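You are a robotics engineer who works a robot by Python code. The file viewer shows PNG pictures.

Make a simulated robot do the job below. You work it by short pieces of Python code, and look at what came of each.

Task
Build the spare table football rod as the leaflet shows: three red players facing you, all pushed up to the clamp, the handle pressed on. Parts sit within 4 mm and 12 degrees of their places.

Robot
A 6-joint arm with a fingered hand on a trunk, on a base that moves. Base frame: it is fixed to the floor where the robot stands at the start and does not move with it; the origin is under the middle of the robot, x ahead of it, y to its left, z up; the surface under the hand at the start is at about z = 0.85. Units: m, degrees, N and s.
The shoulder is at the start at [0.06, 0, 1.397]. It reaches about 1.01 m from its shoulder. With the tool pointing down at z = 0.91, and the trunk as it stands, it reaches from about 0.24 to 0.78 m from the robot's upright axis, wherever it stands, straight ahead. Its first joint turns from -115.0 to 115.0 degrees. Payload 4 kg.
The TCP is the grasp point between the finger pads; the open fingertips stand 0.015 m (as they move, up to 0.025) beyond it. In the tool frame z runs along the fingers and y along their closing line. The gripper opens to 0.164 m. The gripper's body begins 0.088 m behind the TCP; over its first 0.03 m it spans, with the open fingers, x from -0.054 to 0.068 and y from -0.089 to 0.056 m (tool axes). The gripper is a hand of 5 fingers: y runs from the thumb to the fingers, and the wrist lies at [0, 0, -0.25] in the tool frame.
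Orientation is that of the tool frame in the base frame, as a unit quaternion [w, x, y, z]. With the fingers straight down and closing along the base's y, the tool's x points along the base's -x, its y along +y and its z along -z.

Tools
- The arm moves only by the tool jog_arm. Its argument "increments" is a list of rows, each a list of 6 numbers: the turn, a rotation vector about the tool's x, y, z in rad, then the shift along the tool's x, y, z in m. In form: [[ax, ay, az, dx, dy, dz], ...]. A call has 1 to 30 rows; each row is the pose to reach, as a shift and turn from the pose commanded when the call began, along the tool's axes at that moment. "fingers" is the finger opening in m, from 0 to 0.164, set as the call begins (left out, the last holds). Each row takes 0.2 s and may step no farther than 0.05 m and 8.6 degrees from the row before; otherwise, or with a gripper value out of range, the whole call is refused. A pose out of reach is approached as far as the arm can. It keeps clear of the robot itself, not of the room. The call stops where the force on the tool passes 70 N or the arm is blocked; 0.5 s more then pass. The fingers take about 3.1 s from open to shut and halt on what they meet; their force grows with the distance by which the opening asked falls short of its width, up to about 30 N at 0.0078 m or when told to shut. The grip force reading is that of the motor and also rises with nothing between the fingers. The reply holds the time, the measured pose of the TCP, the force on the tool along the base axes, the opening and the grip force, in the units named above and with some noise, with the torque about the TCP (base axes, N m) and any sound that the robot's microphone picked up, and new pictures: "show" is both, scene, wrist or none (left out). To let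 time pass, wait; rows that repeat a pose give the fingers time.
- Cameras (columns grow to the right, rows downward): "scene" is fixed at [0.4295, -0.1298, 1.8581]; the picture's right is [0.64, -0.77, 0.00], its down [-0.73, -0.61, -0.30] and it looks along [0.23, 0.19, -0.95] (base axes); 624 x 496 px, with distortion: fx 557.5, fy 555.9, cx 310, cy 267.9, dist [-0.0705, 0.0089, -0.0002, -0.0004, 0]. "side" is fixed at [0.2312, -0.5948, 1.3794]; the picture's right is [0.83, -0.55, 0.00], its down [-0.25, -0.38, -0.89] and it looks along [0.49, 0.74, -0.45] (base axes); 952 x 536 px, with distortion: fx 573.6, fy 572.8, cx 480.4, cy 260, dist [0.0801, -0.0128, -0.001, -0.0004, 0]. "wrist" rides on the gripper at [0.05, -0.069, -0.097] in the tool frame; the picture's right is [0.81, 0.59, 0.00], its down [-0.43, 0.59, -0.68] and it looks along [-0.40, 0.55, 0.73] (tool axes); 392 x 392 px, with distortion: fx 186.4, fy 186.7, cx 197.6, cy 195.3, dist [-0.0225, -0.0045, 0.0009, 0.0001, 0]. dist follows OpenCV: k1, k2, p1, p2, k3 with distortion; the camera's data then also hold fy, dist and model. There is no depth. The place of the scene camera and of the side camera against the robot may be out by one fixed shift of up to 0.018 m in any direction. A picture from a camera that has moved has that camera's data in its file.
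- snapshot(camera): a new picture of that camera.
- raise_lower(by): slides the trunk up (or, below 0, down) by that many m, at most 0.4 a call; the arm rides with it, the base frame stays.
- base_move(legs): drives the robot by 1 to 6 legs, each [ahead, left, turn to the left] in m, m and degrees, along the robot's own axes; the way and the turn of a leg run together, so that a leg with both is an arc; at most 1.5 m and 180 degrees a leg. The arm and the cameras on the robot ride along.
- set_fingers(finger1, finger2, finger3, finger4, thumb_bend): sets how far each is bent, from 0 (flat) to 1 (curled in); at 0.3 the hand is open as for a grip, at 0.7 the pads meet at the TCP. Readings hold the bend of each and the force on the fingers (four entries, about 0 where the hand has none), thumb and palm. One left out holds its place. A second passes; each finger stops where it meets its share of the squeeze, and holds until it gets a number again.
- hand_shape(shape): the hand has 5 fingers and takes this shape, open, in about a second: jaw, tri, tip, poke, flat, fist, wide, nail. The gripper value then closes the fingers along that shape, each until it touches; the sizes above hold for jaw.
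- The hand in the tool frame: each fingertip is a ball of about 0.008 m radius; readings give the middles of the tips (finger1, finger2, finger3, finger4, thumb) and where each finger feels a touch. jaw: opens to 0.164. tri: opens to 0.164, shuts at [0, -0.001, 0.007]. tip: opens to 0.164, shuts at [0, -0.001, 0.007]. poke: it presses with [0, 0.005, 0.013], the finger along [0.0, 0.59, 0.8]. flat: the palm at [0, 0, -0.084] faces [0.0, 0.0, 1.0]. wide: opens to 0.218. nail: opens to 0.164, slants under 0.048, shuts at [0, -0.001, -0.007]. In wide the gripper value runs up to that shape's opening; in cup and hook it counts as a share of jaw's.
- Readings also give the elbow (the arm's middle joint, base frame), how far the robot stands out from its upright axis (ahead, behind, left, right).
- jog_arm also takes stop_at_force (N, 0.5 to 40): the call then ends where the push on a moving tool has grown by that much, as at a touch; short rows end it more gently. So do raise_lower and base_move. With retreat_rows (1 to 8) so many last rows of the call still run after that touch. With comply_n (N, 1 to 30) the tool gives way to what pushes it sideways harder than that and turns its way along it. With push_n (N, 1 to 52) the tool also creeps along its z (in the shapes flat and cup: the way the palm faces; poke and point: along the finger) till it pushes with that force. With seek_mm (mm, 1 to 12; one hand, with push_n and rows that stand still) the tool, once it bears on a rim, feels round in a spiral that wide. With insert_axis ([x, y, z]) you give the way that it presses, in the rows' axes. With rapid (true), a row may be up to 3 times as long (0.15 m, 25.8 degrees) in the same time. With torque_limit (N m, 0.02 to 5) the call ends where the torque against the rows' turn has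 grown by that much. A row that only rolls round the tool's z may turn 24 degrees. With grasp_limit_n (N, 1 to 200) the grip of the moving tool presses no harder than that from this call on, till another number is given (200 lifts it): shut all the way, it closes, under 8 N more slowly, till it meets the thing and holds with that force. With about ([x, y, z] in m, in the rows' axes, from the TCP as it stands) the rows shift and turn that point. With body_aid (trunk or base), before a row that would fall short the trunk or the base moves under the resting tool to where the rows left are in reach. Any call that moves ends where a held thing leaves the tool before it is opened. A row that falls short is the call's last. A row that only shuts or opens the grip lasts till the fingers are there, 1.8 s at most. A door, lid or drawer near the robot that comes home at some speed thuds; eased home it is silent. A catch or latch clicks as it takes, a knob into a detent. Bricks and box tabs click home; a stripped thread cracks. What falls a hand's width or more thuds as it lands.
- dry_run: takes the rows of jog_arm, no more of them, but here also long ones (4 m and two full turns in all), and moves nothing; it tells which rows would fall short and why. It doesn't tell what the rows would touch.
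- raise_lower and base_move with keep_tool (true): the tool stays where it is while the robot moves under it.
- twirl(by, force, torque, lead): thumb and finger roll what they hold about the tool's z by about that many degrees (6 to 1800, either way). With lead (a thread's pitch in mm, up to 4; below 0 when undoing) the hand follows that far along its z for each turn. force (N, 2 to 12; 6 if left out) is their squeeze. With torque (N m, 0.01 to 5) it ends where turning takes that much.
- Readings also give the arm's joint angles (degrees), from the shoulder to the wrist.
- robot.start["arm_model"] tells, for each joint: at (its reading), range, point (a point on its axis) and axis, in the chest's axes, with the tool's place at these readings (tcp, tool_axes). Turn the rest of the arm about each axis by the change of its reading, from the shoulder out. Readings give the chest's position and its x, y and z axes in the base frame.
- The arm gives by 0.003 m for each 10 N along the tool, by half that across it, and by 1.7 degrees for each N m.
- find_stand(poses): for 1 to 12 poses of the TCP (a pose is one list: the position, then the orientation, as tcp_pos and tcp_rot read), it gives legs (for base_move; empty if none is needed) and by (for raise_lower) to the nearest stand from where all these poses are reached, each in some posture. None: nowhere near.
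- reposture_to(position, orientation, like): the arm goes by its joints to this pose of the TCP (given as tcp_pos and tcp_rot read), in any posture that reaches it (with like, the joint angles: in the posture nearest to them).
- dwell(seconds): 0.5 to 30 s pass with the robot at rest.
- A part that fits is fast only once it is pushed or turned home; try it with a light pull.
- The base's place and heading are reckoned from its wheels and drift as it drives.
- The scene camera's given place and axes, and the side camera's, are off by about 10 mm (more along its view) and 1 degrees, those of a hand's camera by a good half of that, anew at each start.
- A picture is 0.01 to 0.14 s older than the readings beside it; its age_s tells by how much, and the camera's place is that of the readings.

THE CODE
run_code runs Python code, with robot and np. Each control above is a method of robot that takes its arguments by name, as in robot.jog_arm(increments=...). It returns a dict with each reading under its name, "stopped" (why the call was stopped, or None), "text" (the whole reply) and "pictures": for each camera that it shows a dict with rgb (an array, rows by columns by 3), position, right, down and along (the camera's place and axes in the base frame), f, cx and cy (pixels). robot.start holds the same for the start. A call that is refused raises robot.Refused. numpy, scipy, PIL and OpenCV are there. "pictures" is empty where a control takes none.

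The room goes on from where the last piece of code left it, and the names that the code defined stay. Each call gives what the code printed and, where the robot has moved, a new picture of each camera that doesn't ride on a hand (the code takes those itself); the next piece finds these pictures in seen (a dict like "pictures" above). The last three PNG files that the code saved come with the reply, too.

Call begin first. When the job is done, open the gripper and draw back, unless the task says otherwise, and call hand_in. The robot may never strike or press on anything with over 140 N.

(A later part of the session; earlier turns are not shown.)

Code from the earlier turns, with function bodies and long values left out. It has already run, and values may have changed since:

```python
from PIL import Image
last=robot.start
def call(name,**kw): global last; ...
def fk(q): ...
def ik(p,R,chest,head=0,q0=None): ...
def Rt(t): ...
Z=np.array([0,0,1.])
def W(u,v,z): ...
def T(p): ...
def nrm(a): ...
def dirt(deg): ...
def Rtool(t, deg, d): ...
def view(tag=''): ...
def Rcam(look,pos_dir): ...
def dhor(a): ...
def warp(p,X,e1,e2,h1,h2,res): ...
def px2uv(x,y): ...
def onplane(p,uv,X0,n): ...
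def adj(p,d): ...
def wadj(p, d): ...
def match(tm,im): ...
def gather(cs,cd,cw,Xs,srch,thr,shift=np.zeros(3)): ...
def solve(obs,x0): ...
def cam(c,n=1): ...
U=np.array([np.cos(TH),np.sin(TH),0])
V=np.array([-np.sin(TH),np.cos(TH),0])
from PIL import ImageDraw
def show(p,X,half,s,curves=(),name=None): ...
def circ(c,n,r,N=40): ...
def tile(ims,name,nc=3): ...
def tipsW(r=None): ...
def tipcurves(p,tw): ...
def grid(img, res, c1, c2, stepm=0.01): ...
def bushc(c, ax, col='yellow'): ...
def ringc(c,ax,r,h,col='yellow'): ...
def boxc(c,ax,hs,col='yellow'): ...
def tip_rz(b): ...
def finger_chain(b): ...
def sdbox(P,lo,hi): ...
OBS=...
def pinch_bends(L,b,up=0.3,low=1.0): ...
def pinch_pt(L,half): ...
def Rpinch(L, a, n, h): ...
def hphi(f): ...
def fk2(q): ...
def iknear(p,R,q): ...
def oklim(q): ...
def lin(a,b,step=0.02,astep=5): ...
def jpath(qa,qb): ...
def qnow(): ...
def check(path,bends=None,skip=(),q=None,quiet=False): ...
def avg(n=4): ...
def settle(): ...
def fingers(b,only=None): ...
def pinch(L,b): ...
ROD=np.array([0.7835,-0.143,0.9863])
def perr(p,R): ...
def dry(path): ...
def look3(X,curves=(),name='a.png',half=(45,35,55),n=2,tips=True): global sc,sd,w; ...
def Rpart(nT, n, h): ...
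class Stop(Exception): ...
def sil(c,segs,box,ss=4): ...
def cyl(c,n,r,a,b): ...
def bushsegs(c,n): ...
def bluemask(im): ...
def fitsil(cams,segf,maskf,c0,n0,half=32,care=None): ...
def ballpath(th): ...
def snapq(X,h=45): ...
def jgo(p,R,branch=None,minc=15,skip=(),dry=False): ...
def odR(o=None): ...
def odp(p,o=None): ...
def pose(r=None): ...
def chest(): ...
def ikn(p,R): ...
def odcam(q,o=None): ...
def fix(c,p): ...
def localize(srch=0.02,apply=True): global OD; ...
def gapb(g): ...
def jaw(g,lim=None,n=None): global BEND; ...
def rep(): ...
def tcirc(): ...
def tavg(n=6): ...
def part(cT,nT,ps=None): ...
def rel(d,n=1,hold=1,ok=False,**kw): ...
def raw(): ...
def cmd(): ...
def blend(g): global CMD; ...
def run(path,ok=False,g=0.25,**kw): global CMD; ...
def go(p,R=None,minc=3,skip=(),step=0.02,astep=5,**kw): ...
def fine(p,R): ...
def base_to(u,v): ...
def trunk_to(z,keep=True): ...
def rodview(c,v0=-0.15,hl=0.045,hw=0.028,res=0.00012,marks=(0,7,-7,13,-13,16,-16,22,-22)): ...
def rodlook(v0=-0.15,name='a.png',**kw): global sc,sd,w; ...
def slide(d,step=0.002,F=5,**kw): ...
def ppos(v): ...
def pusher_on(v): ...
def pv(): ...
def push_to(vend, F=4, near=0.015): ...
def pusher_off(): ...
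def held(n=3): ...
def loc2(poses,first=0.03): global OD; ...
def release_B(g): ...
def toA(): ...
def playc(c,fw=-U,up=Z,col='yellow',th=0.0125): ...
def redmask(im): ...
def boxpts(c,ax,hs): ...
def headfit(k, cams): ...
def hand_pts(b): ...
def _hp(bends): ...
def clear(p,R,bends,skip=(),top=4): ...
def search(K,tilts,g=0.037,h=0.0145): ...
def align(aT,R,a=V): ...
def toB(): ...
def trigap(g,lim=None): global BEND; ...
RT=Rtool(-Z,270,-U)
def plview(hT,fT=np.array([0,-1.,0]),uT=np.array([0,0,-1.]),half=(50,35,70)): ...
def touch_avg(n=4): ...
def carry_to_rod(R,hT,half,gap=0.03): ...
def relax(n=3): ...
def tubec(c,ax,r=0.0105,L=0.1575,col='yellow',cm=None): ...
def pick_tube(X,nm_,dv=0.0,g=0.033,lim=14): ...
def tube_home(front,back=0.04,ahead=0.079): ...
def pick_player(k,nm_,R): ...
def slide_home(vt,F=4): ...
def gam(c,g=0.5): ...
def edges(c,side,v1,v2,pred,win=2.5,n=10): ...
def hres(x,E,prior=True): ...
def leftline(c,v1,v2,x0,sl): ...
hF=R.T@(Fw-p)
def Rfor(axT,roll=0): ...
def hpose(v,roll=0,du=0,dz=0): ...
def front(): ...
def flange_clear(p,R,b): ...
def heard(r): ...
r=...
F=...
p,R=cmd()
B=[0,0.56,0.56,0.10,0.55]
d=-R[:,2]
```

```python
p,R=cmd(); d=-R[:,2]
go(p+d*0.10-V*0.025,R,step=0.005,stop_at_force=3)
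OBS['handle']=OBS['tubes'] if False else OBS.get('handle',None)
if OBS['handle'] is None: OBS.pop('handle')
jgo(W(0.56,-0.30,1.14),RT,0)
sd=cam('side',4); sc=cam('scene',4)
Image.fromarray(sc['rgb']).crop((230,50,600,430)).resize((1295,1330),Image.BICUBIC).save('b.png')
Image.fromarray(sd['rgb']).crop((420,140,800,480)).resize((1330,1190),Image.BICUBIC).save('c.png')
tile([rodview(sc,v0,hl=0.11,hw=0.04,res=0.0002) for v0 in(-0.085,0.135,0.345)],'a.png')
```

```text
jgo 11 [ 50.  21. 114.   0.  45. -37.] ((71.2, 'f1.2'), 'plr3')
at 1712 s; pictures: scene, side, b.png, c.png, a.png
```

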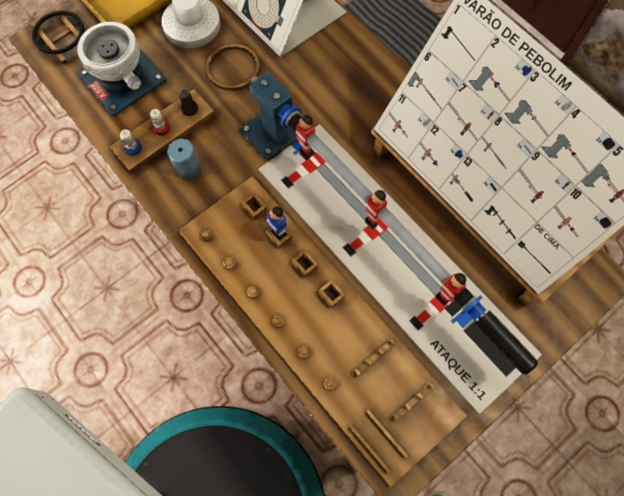

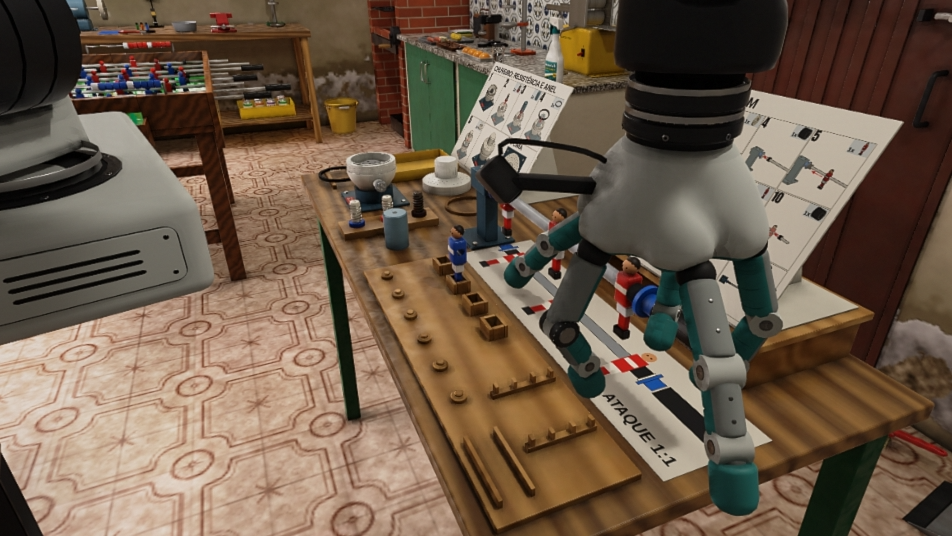

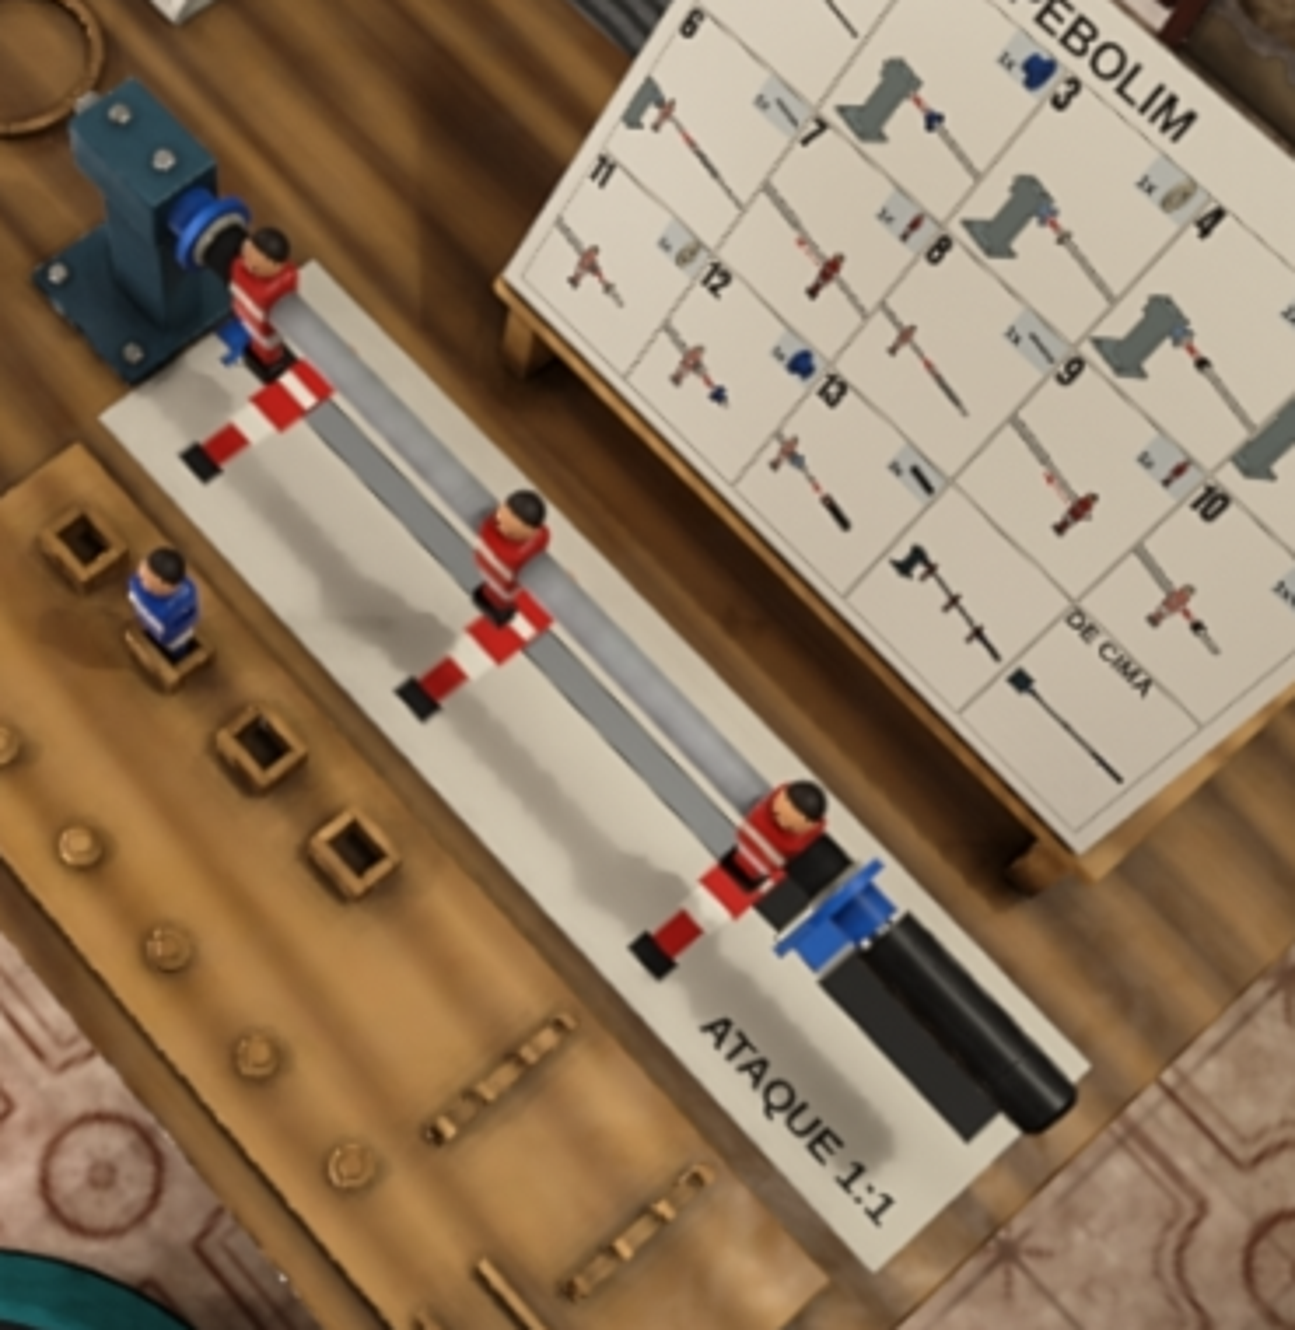

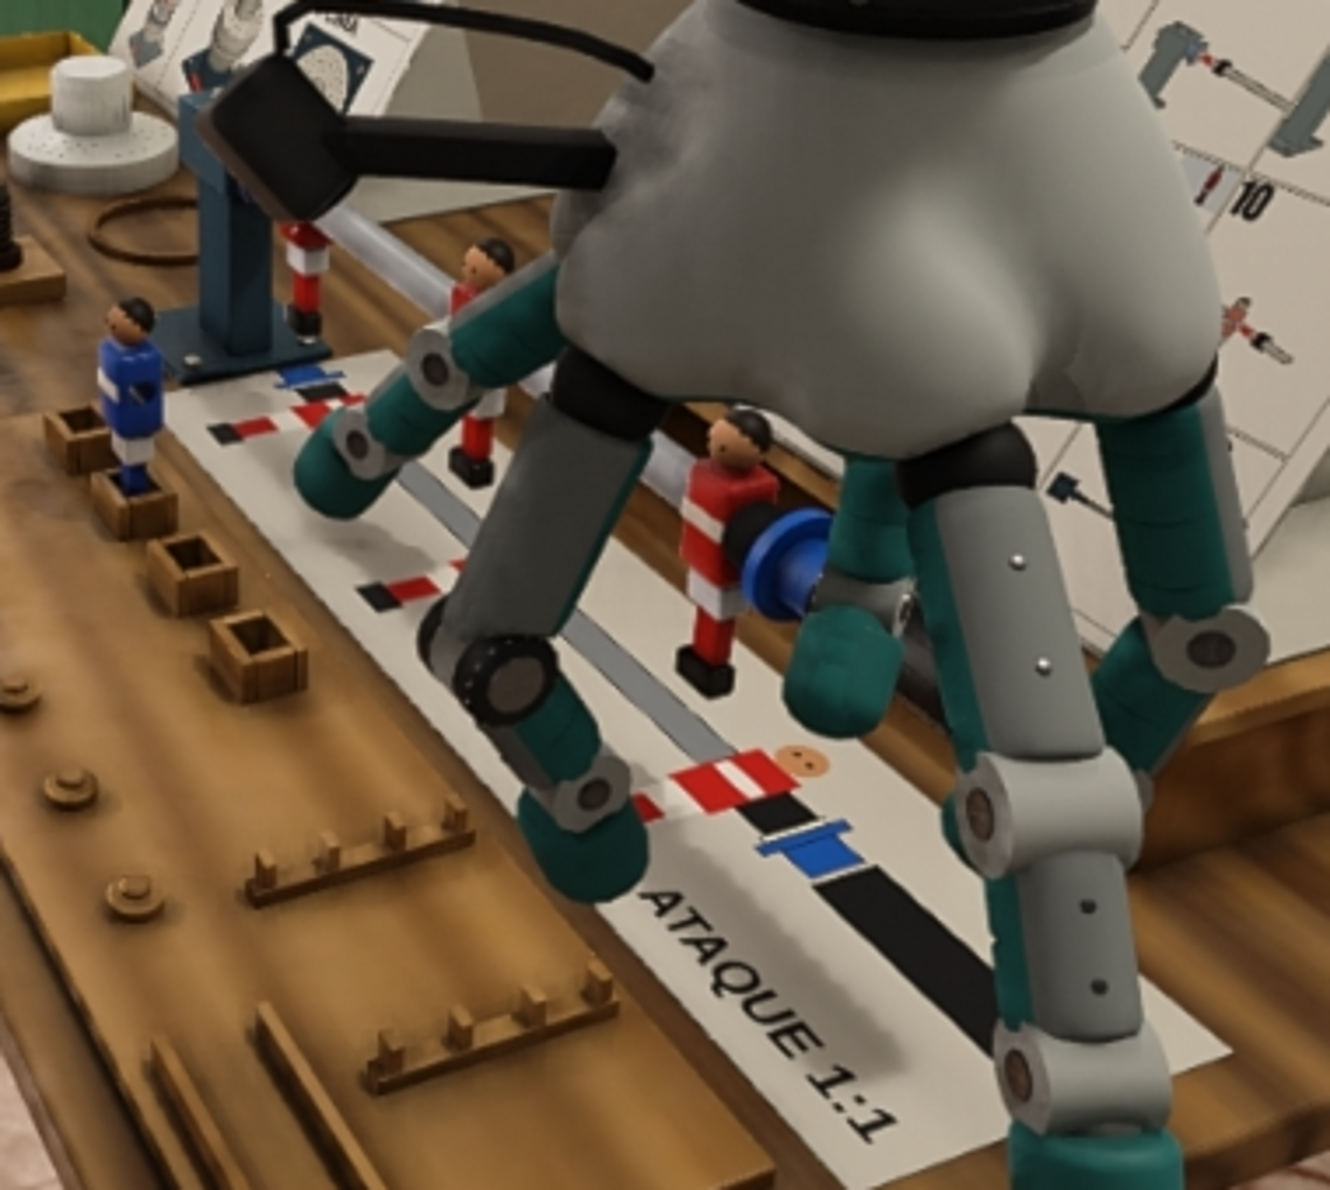

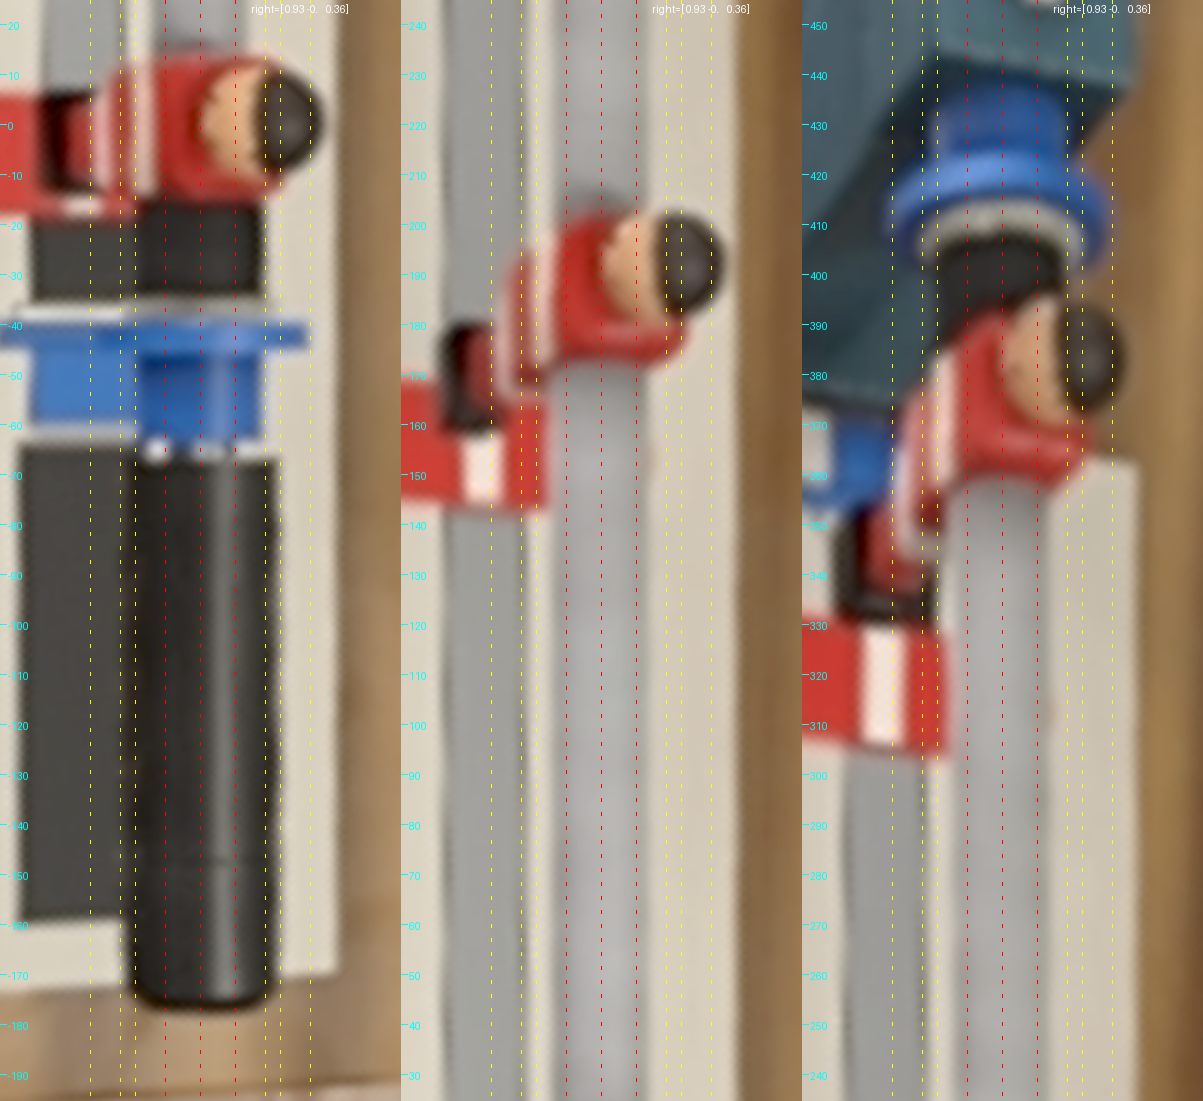

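```python
jgo(W(0.50,0.02,1.20),RT,0)
call('hand_shape',shape='jaw'); call('jog_arm',increments=[[0]*6]*3,fingers=0.16); call('dwell',seconds=2)
print(T(pose()[0]),last['finger_gap'],last['finger forces'])
sd=cam('side',4); sc=cam('scene',2)
ims=[]
for v in(0.369,0.1835,-0.002):
    X=W(ROD[0],v-0.013,ROD[2]); cv=[]
    im=warp(sd,X-Z*0.015,U,-Z,0.04,0.075,0.00018); I=Image.fromarray((255*(im/255.)**0.75).astype(np.uint8)); dr=ImageDraw.Draw(I); h,w_=im.shape[:2]
    for y in range(0,h,14): dr.line([w_/2,y,w_/2,y+4],fill='cyan')
    ims.append(I)
tile(ims,'a.png')
Image.fromarray(sd['rgb']).crop((420,140,800,480)).resize((1330,1190),Image.BICUBIC).save('c.png')
```

```text
jgo 14 [  6.  -8. 139.   0.  49.   6.] ((229.2, 'f2.1'), 'plr3')
[0.499  0.0198 1.2013] 0.1605 [0.1, 0.0, 0.1, 0.0, 0.1, 0.1]
at 1720 s; pictures: scene, side, a.png, c.png
```

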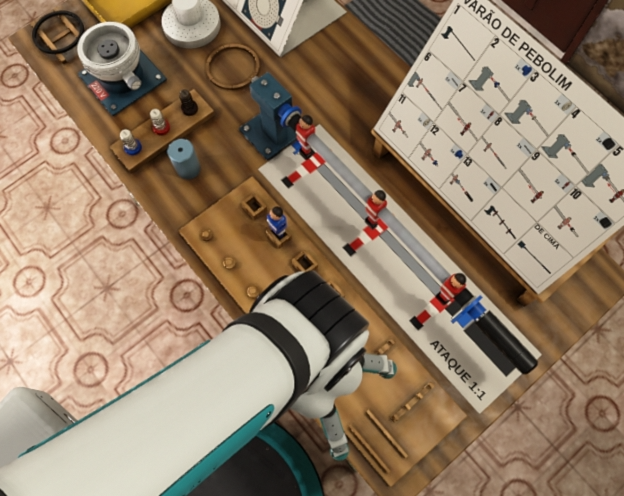

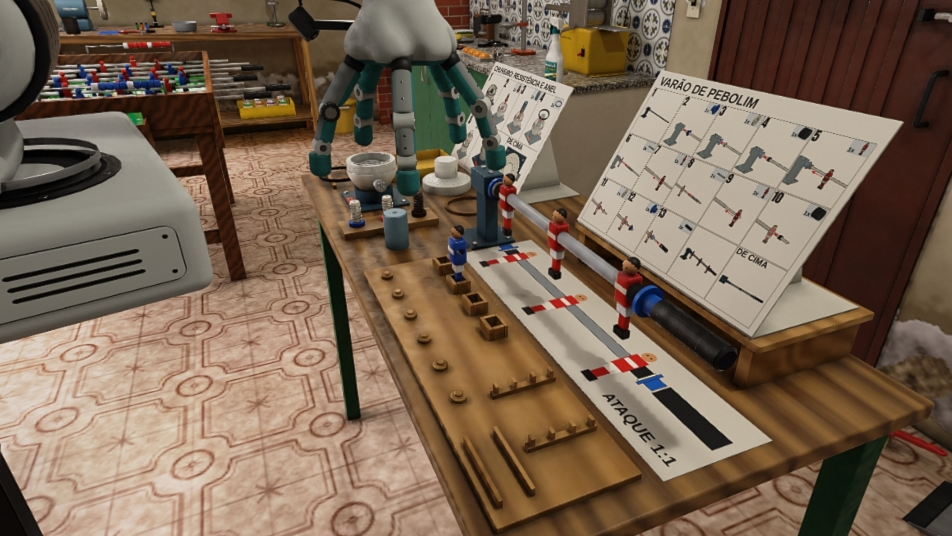

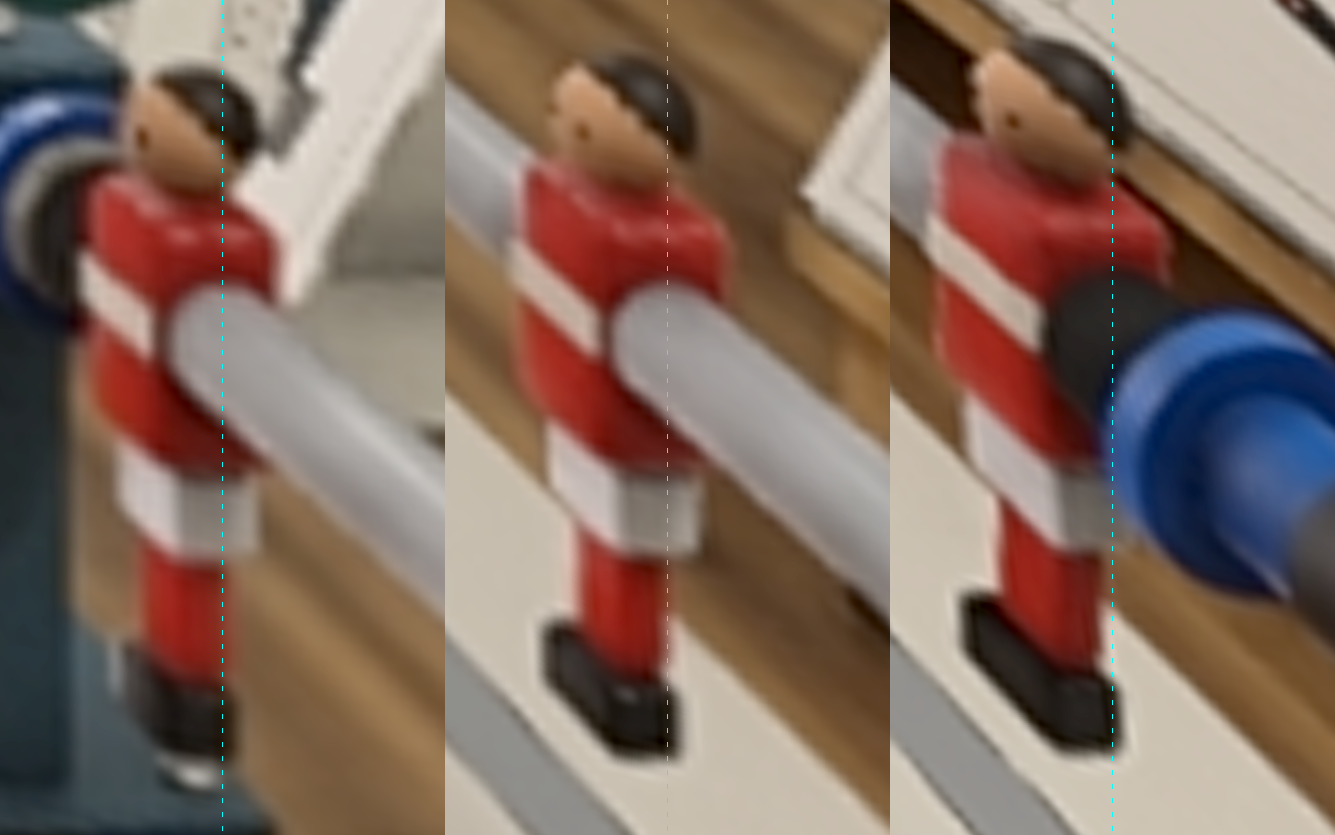

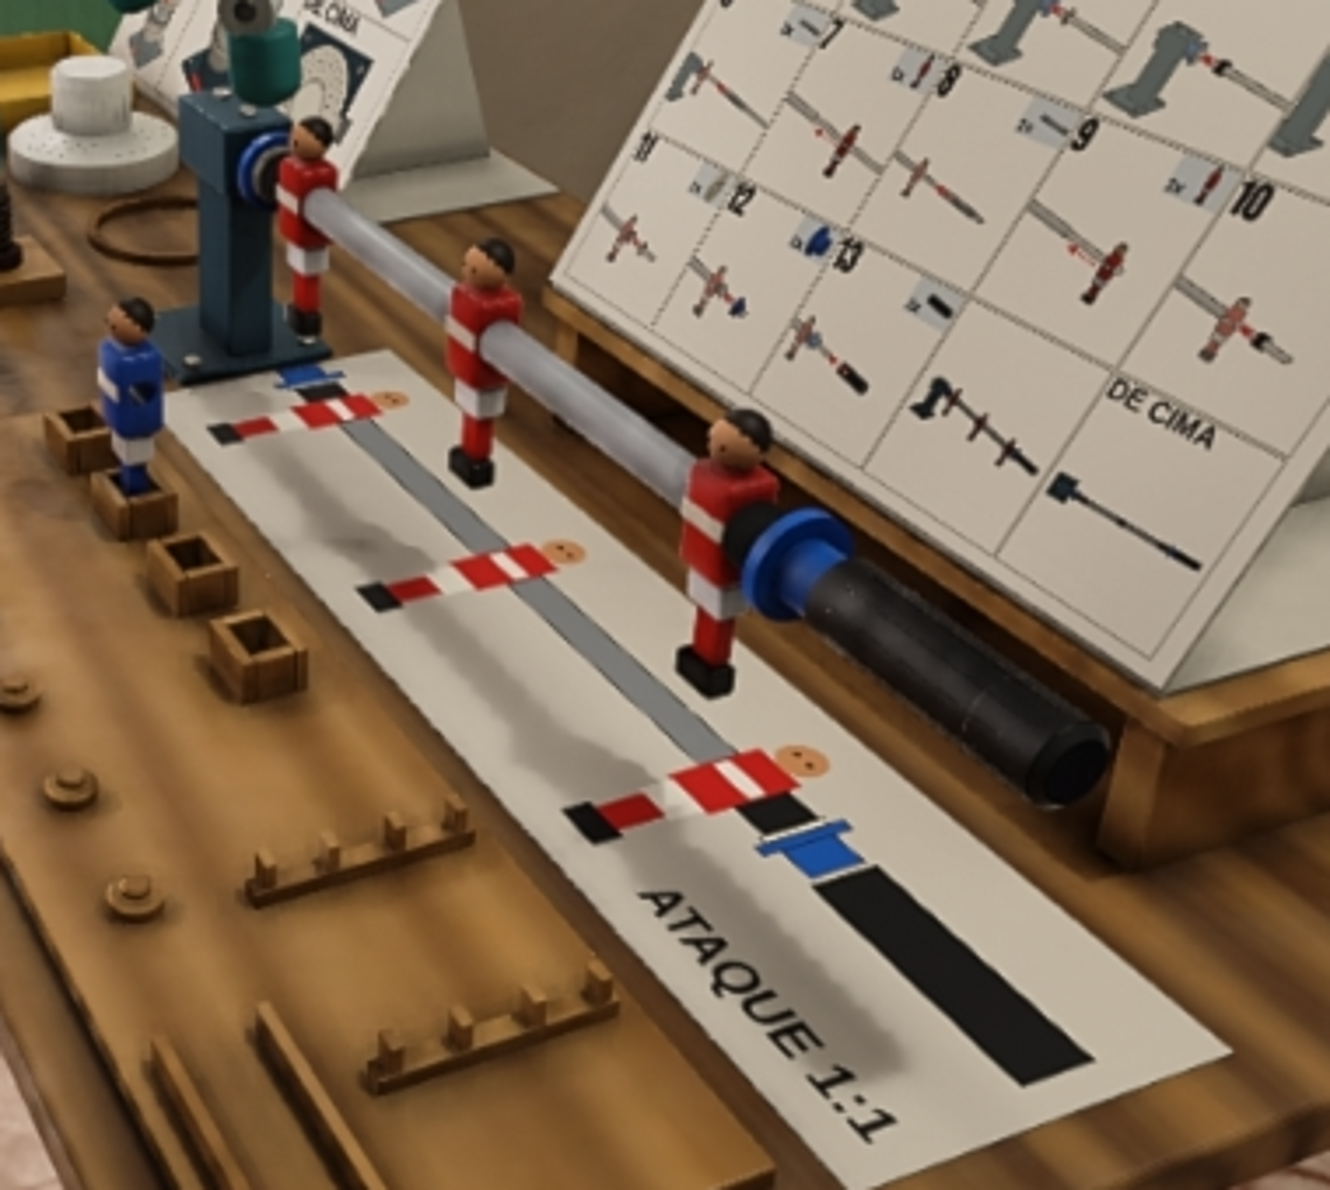

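Request:
hand_in()

```text
Handed in.
```

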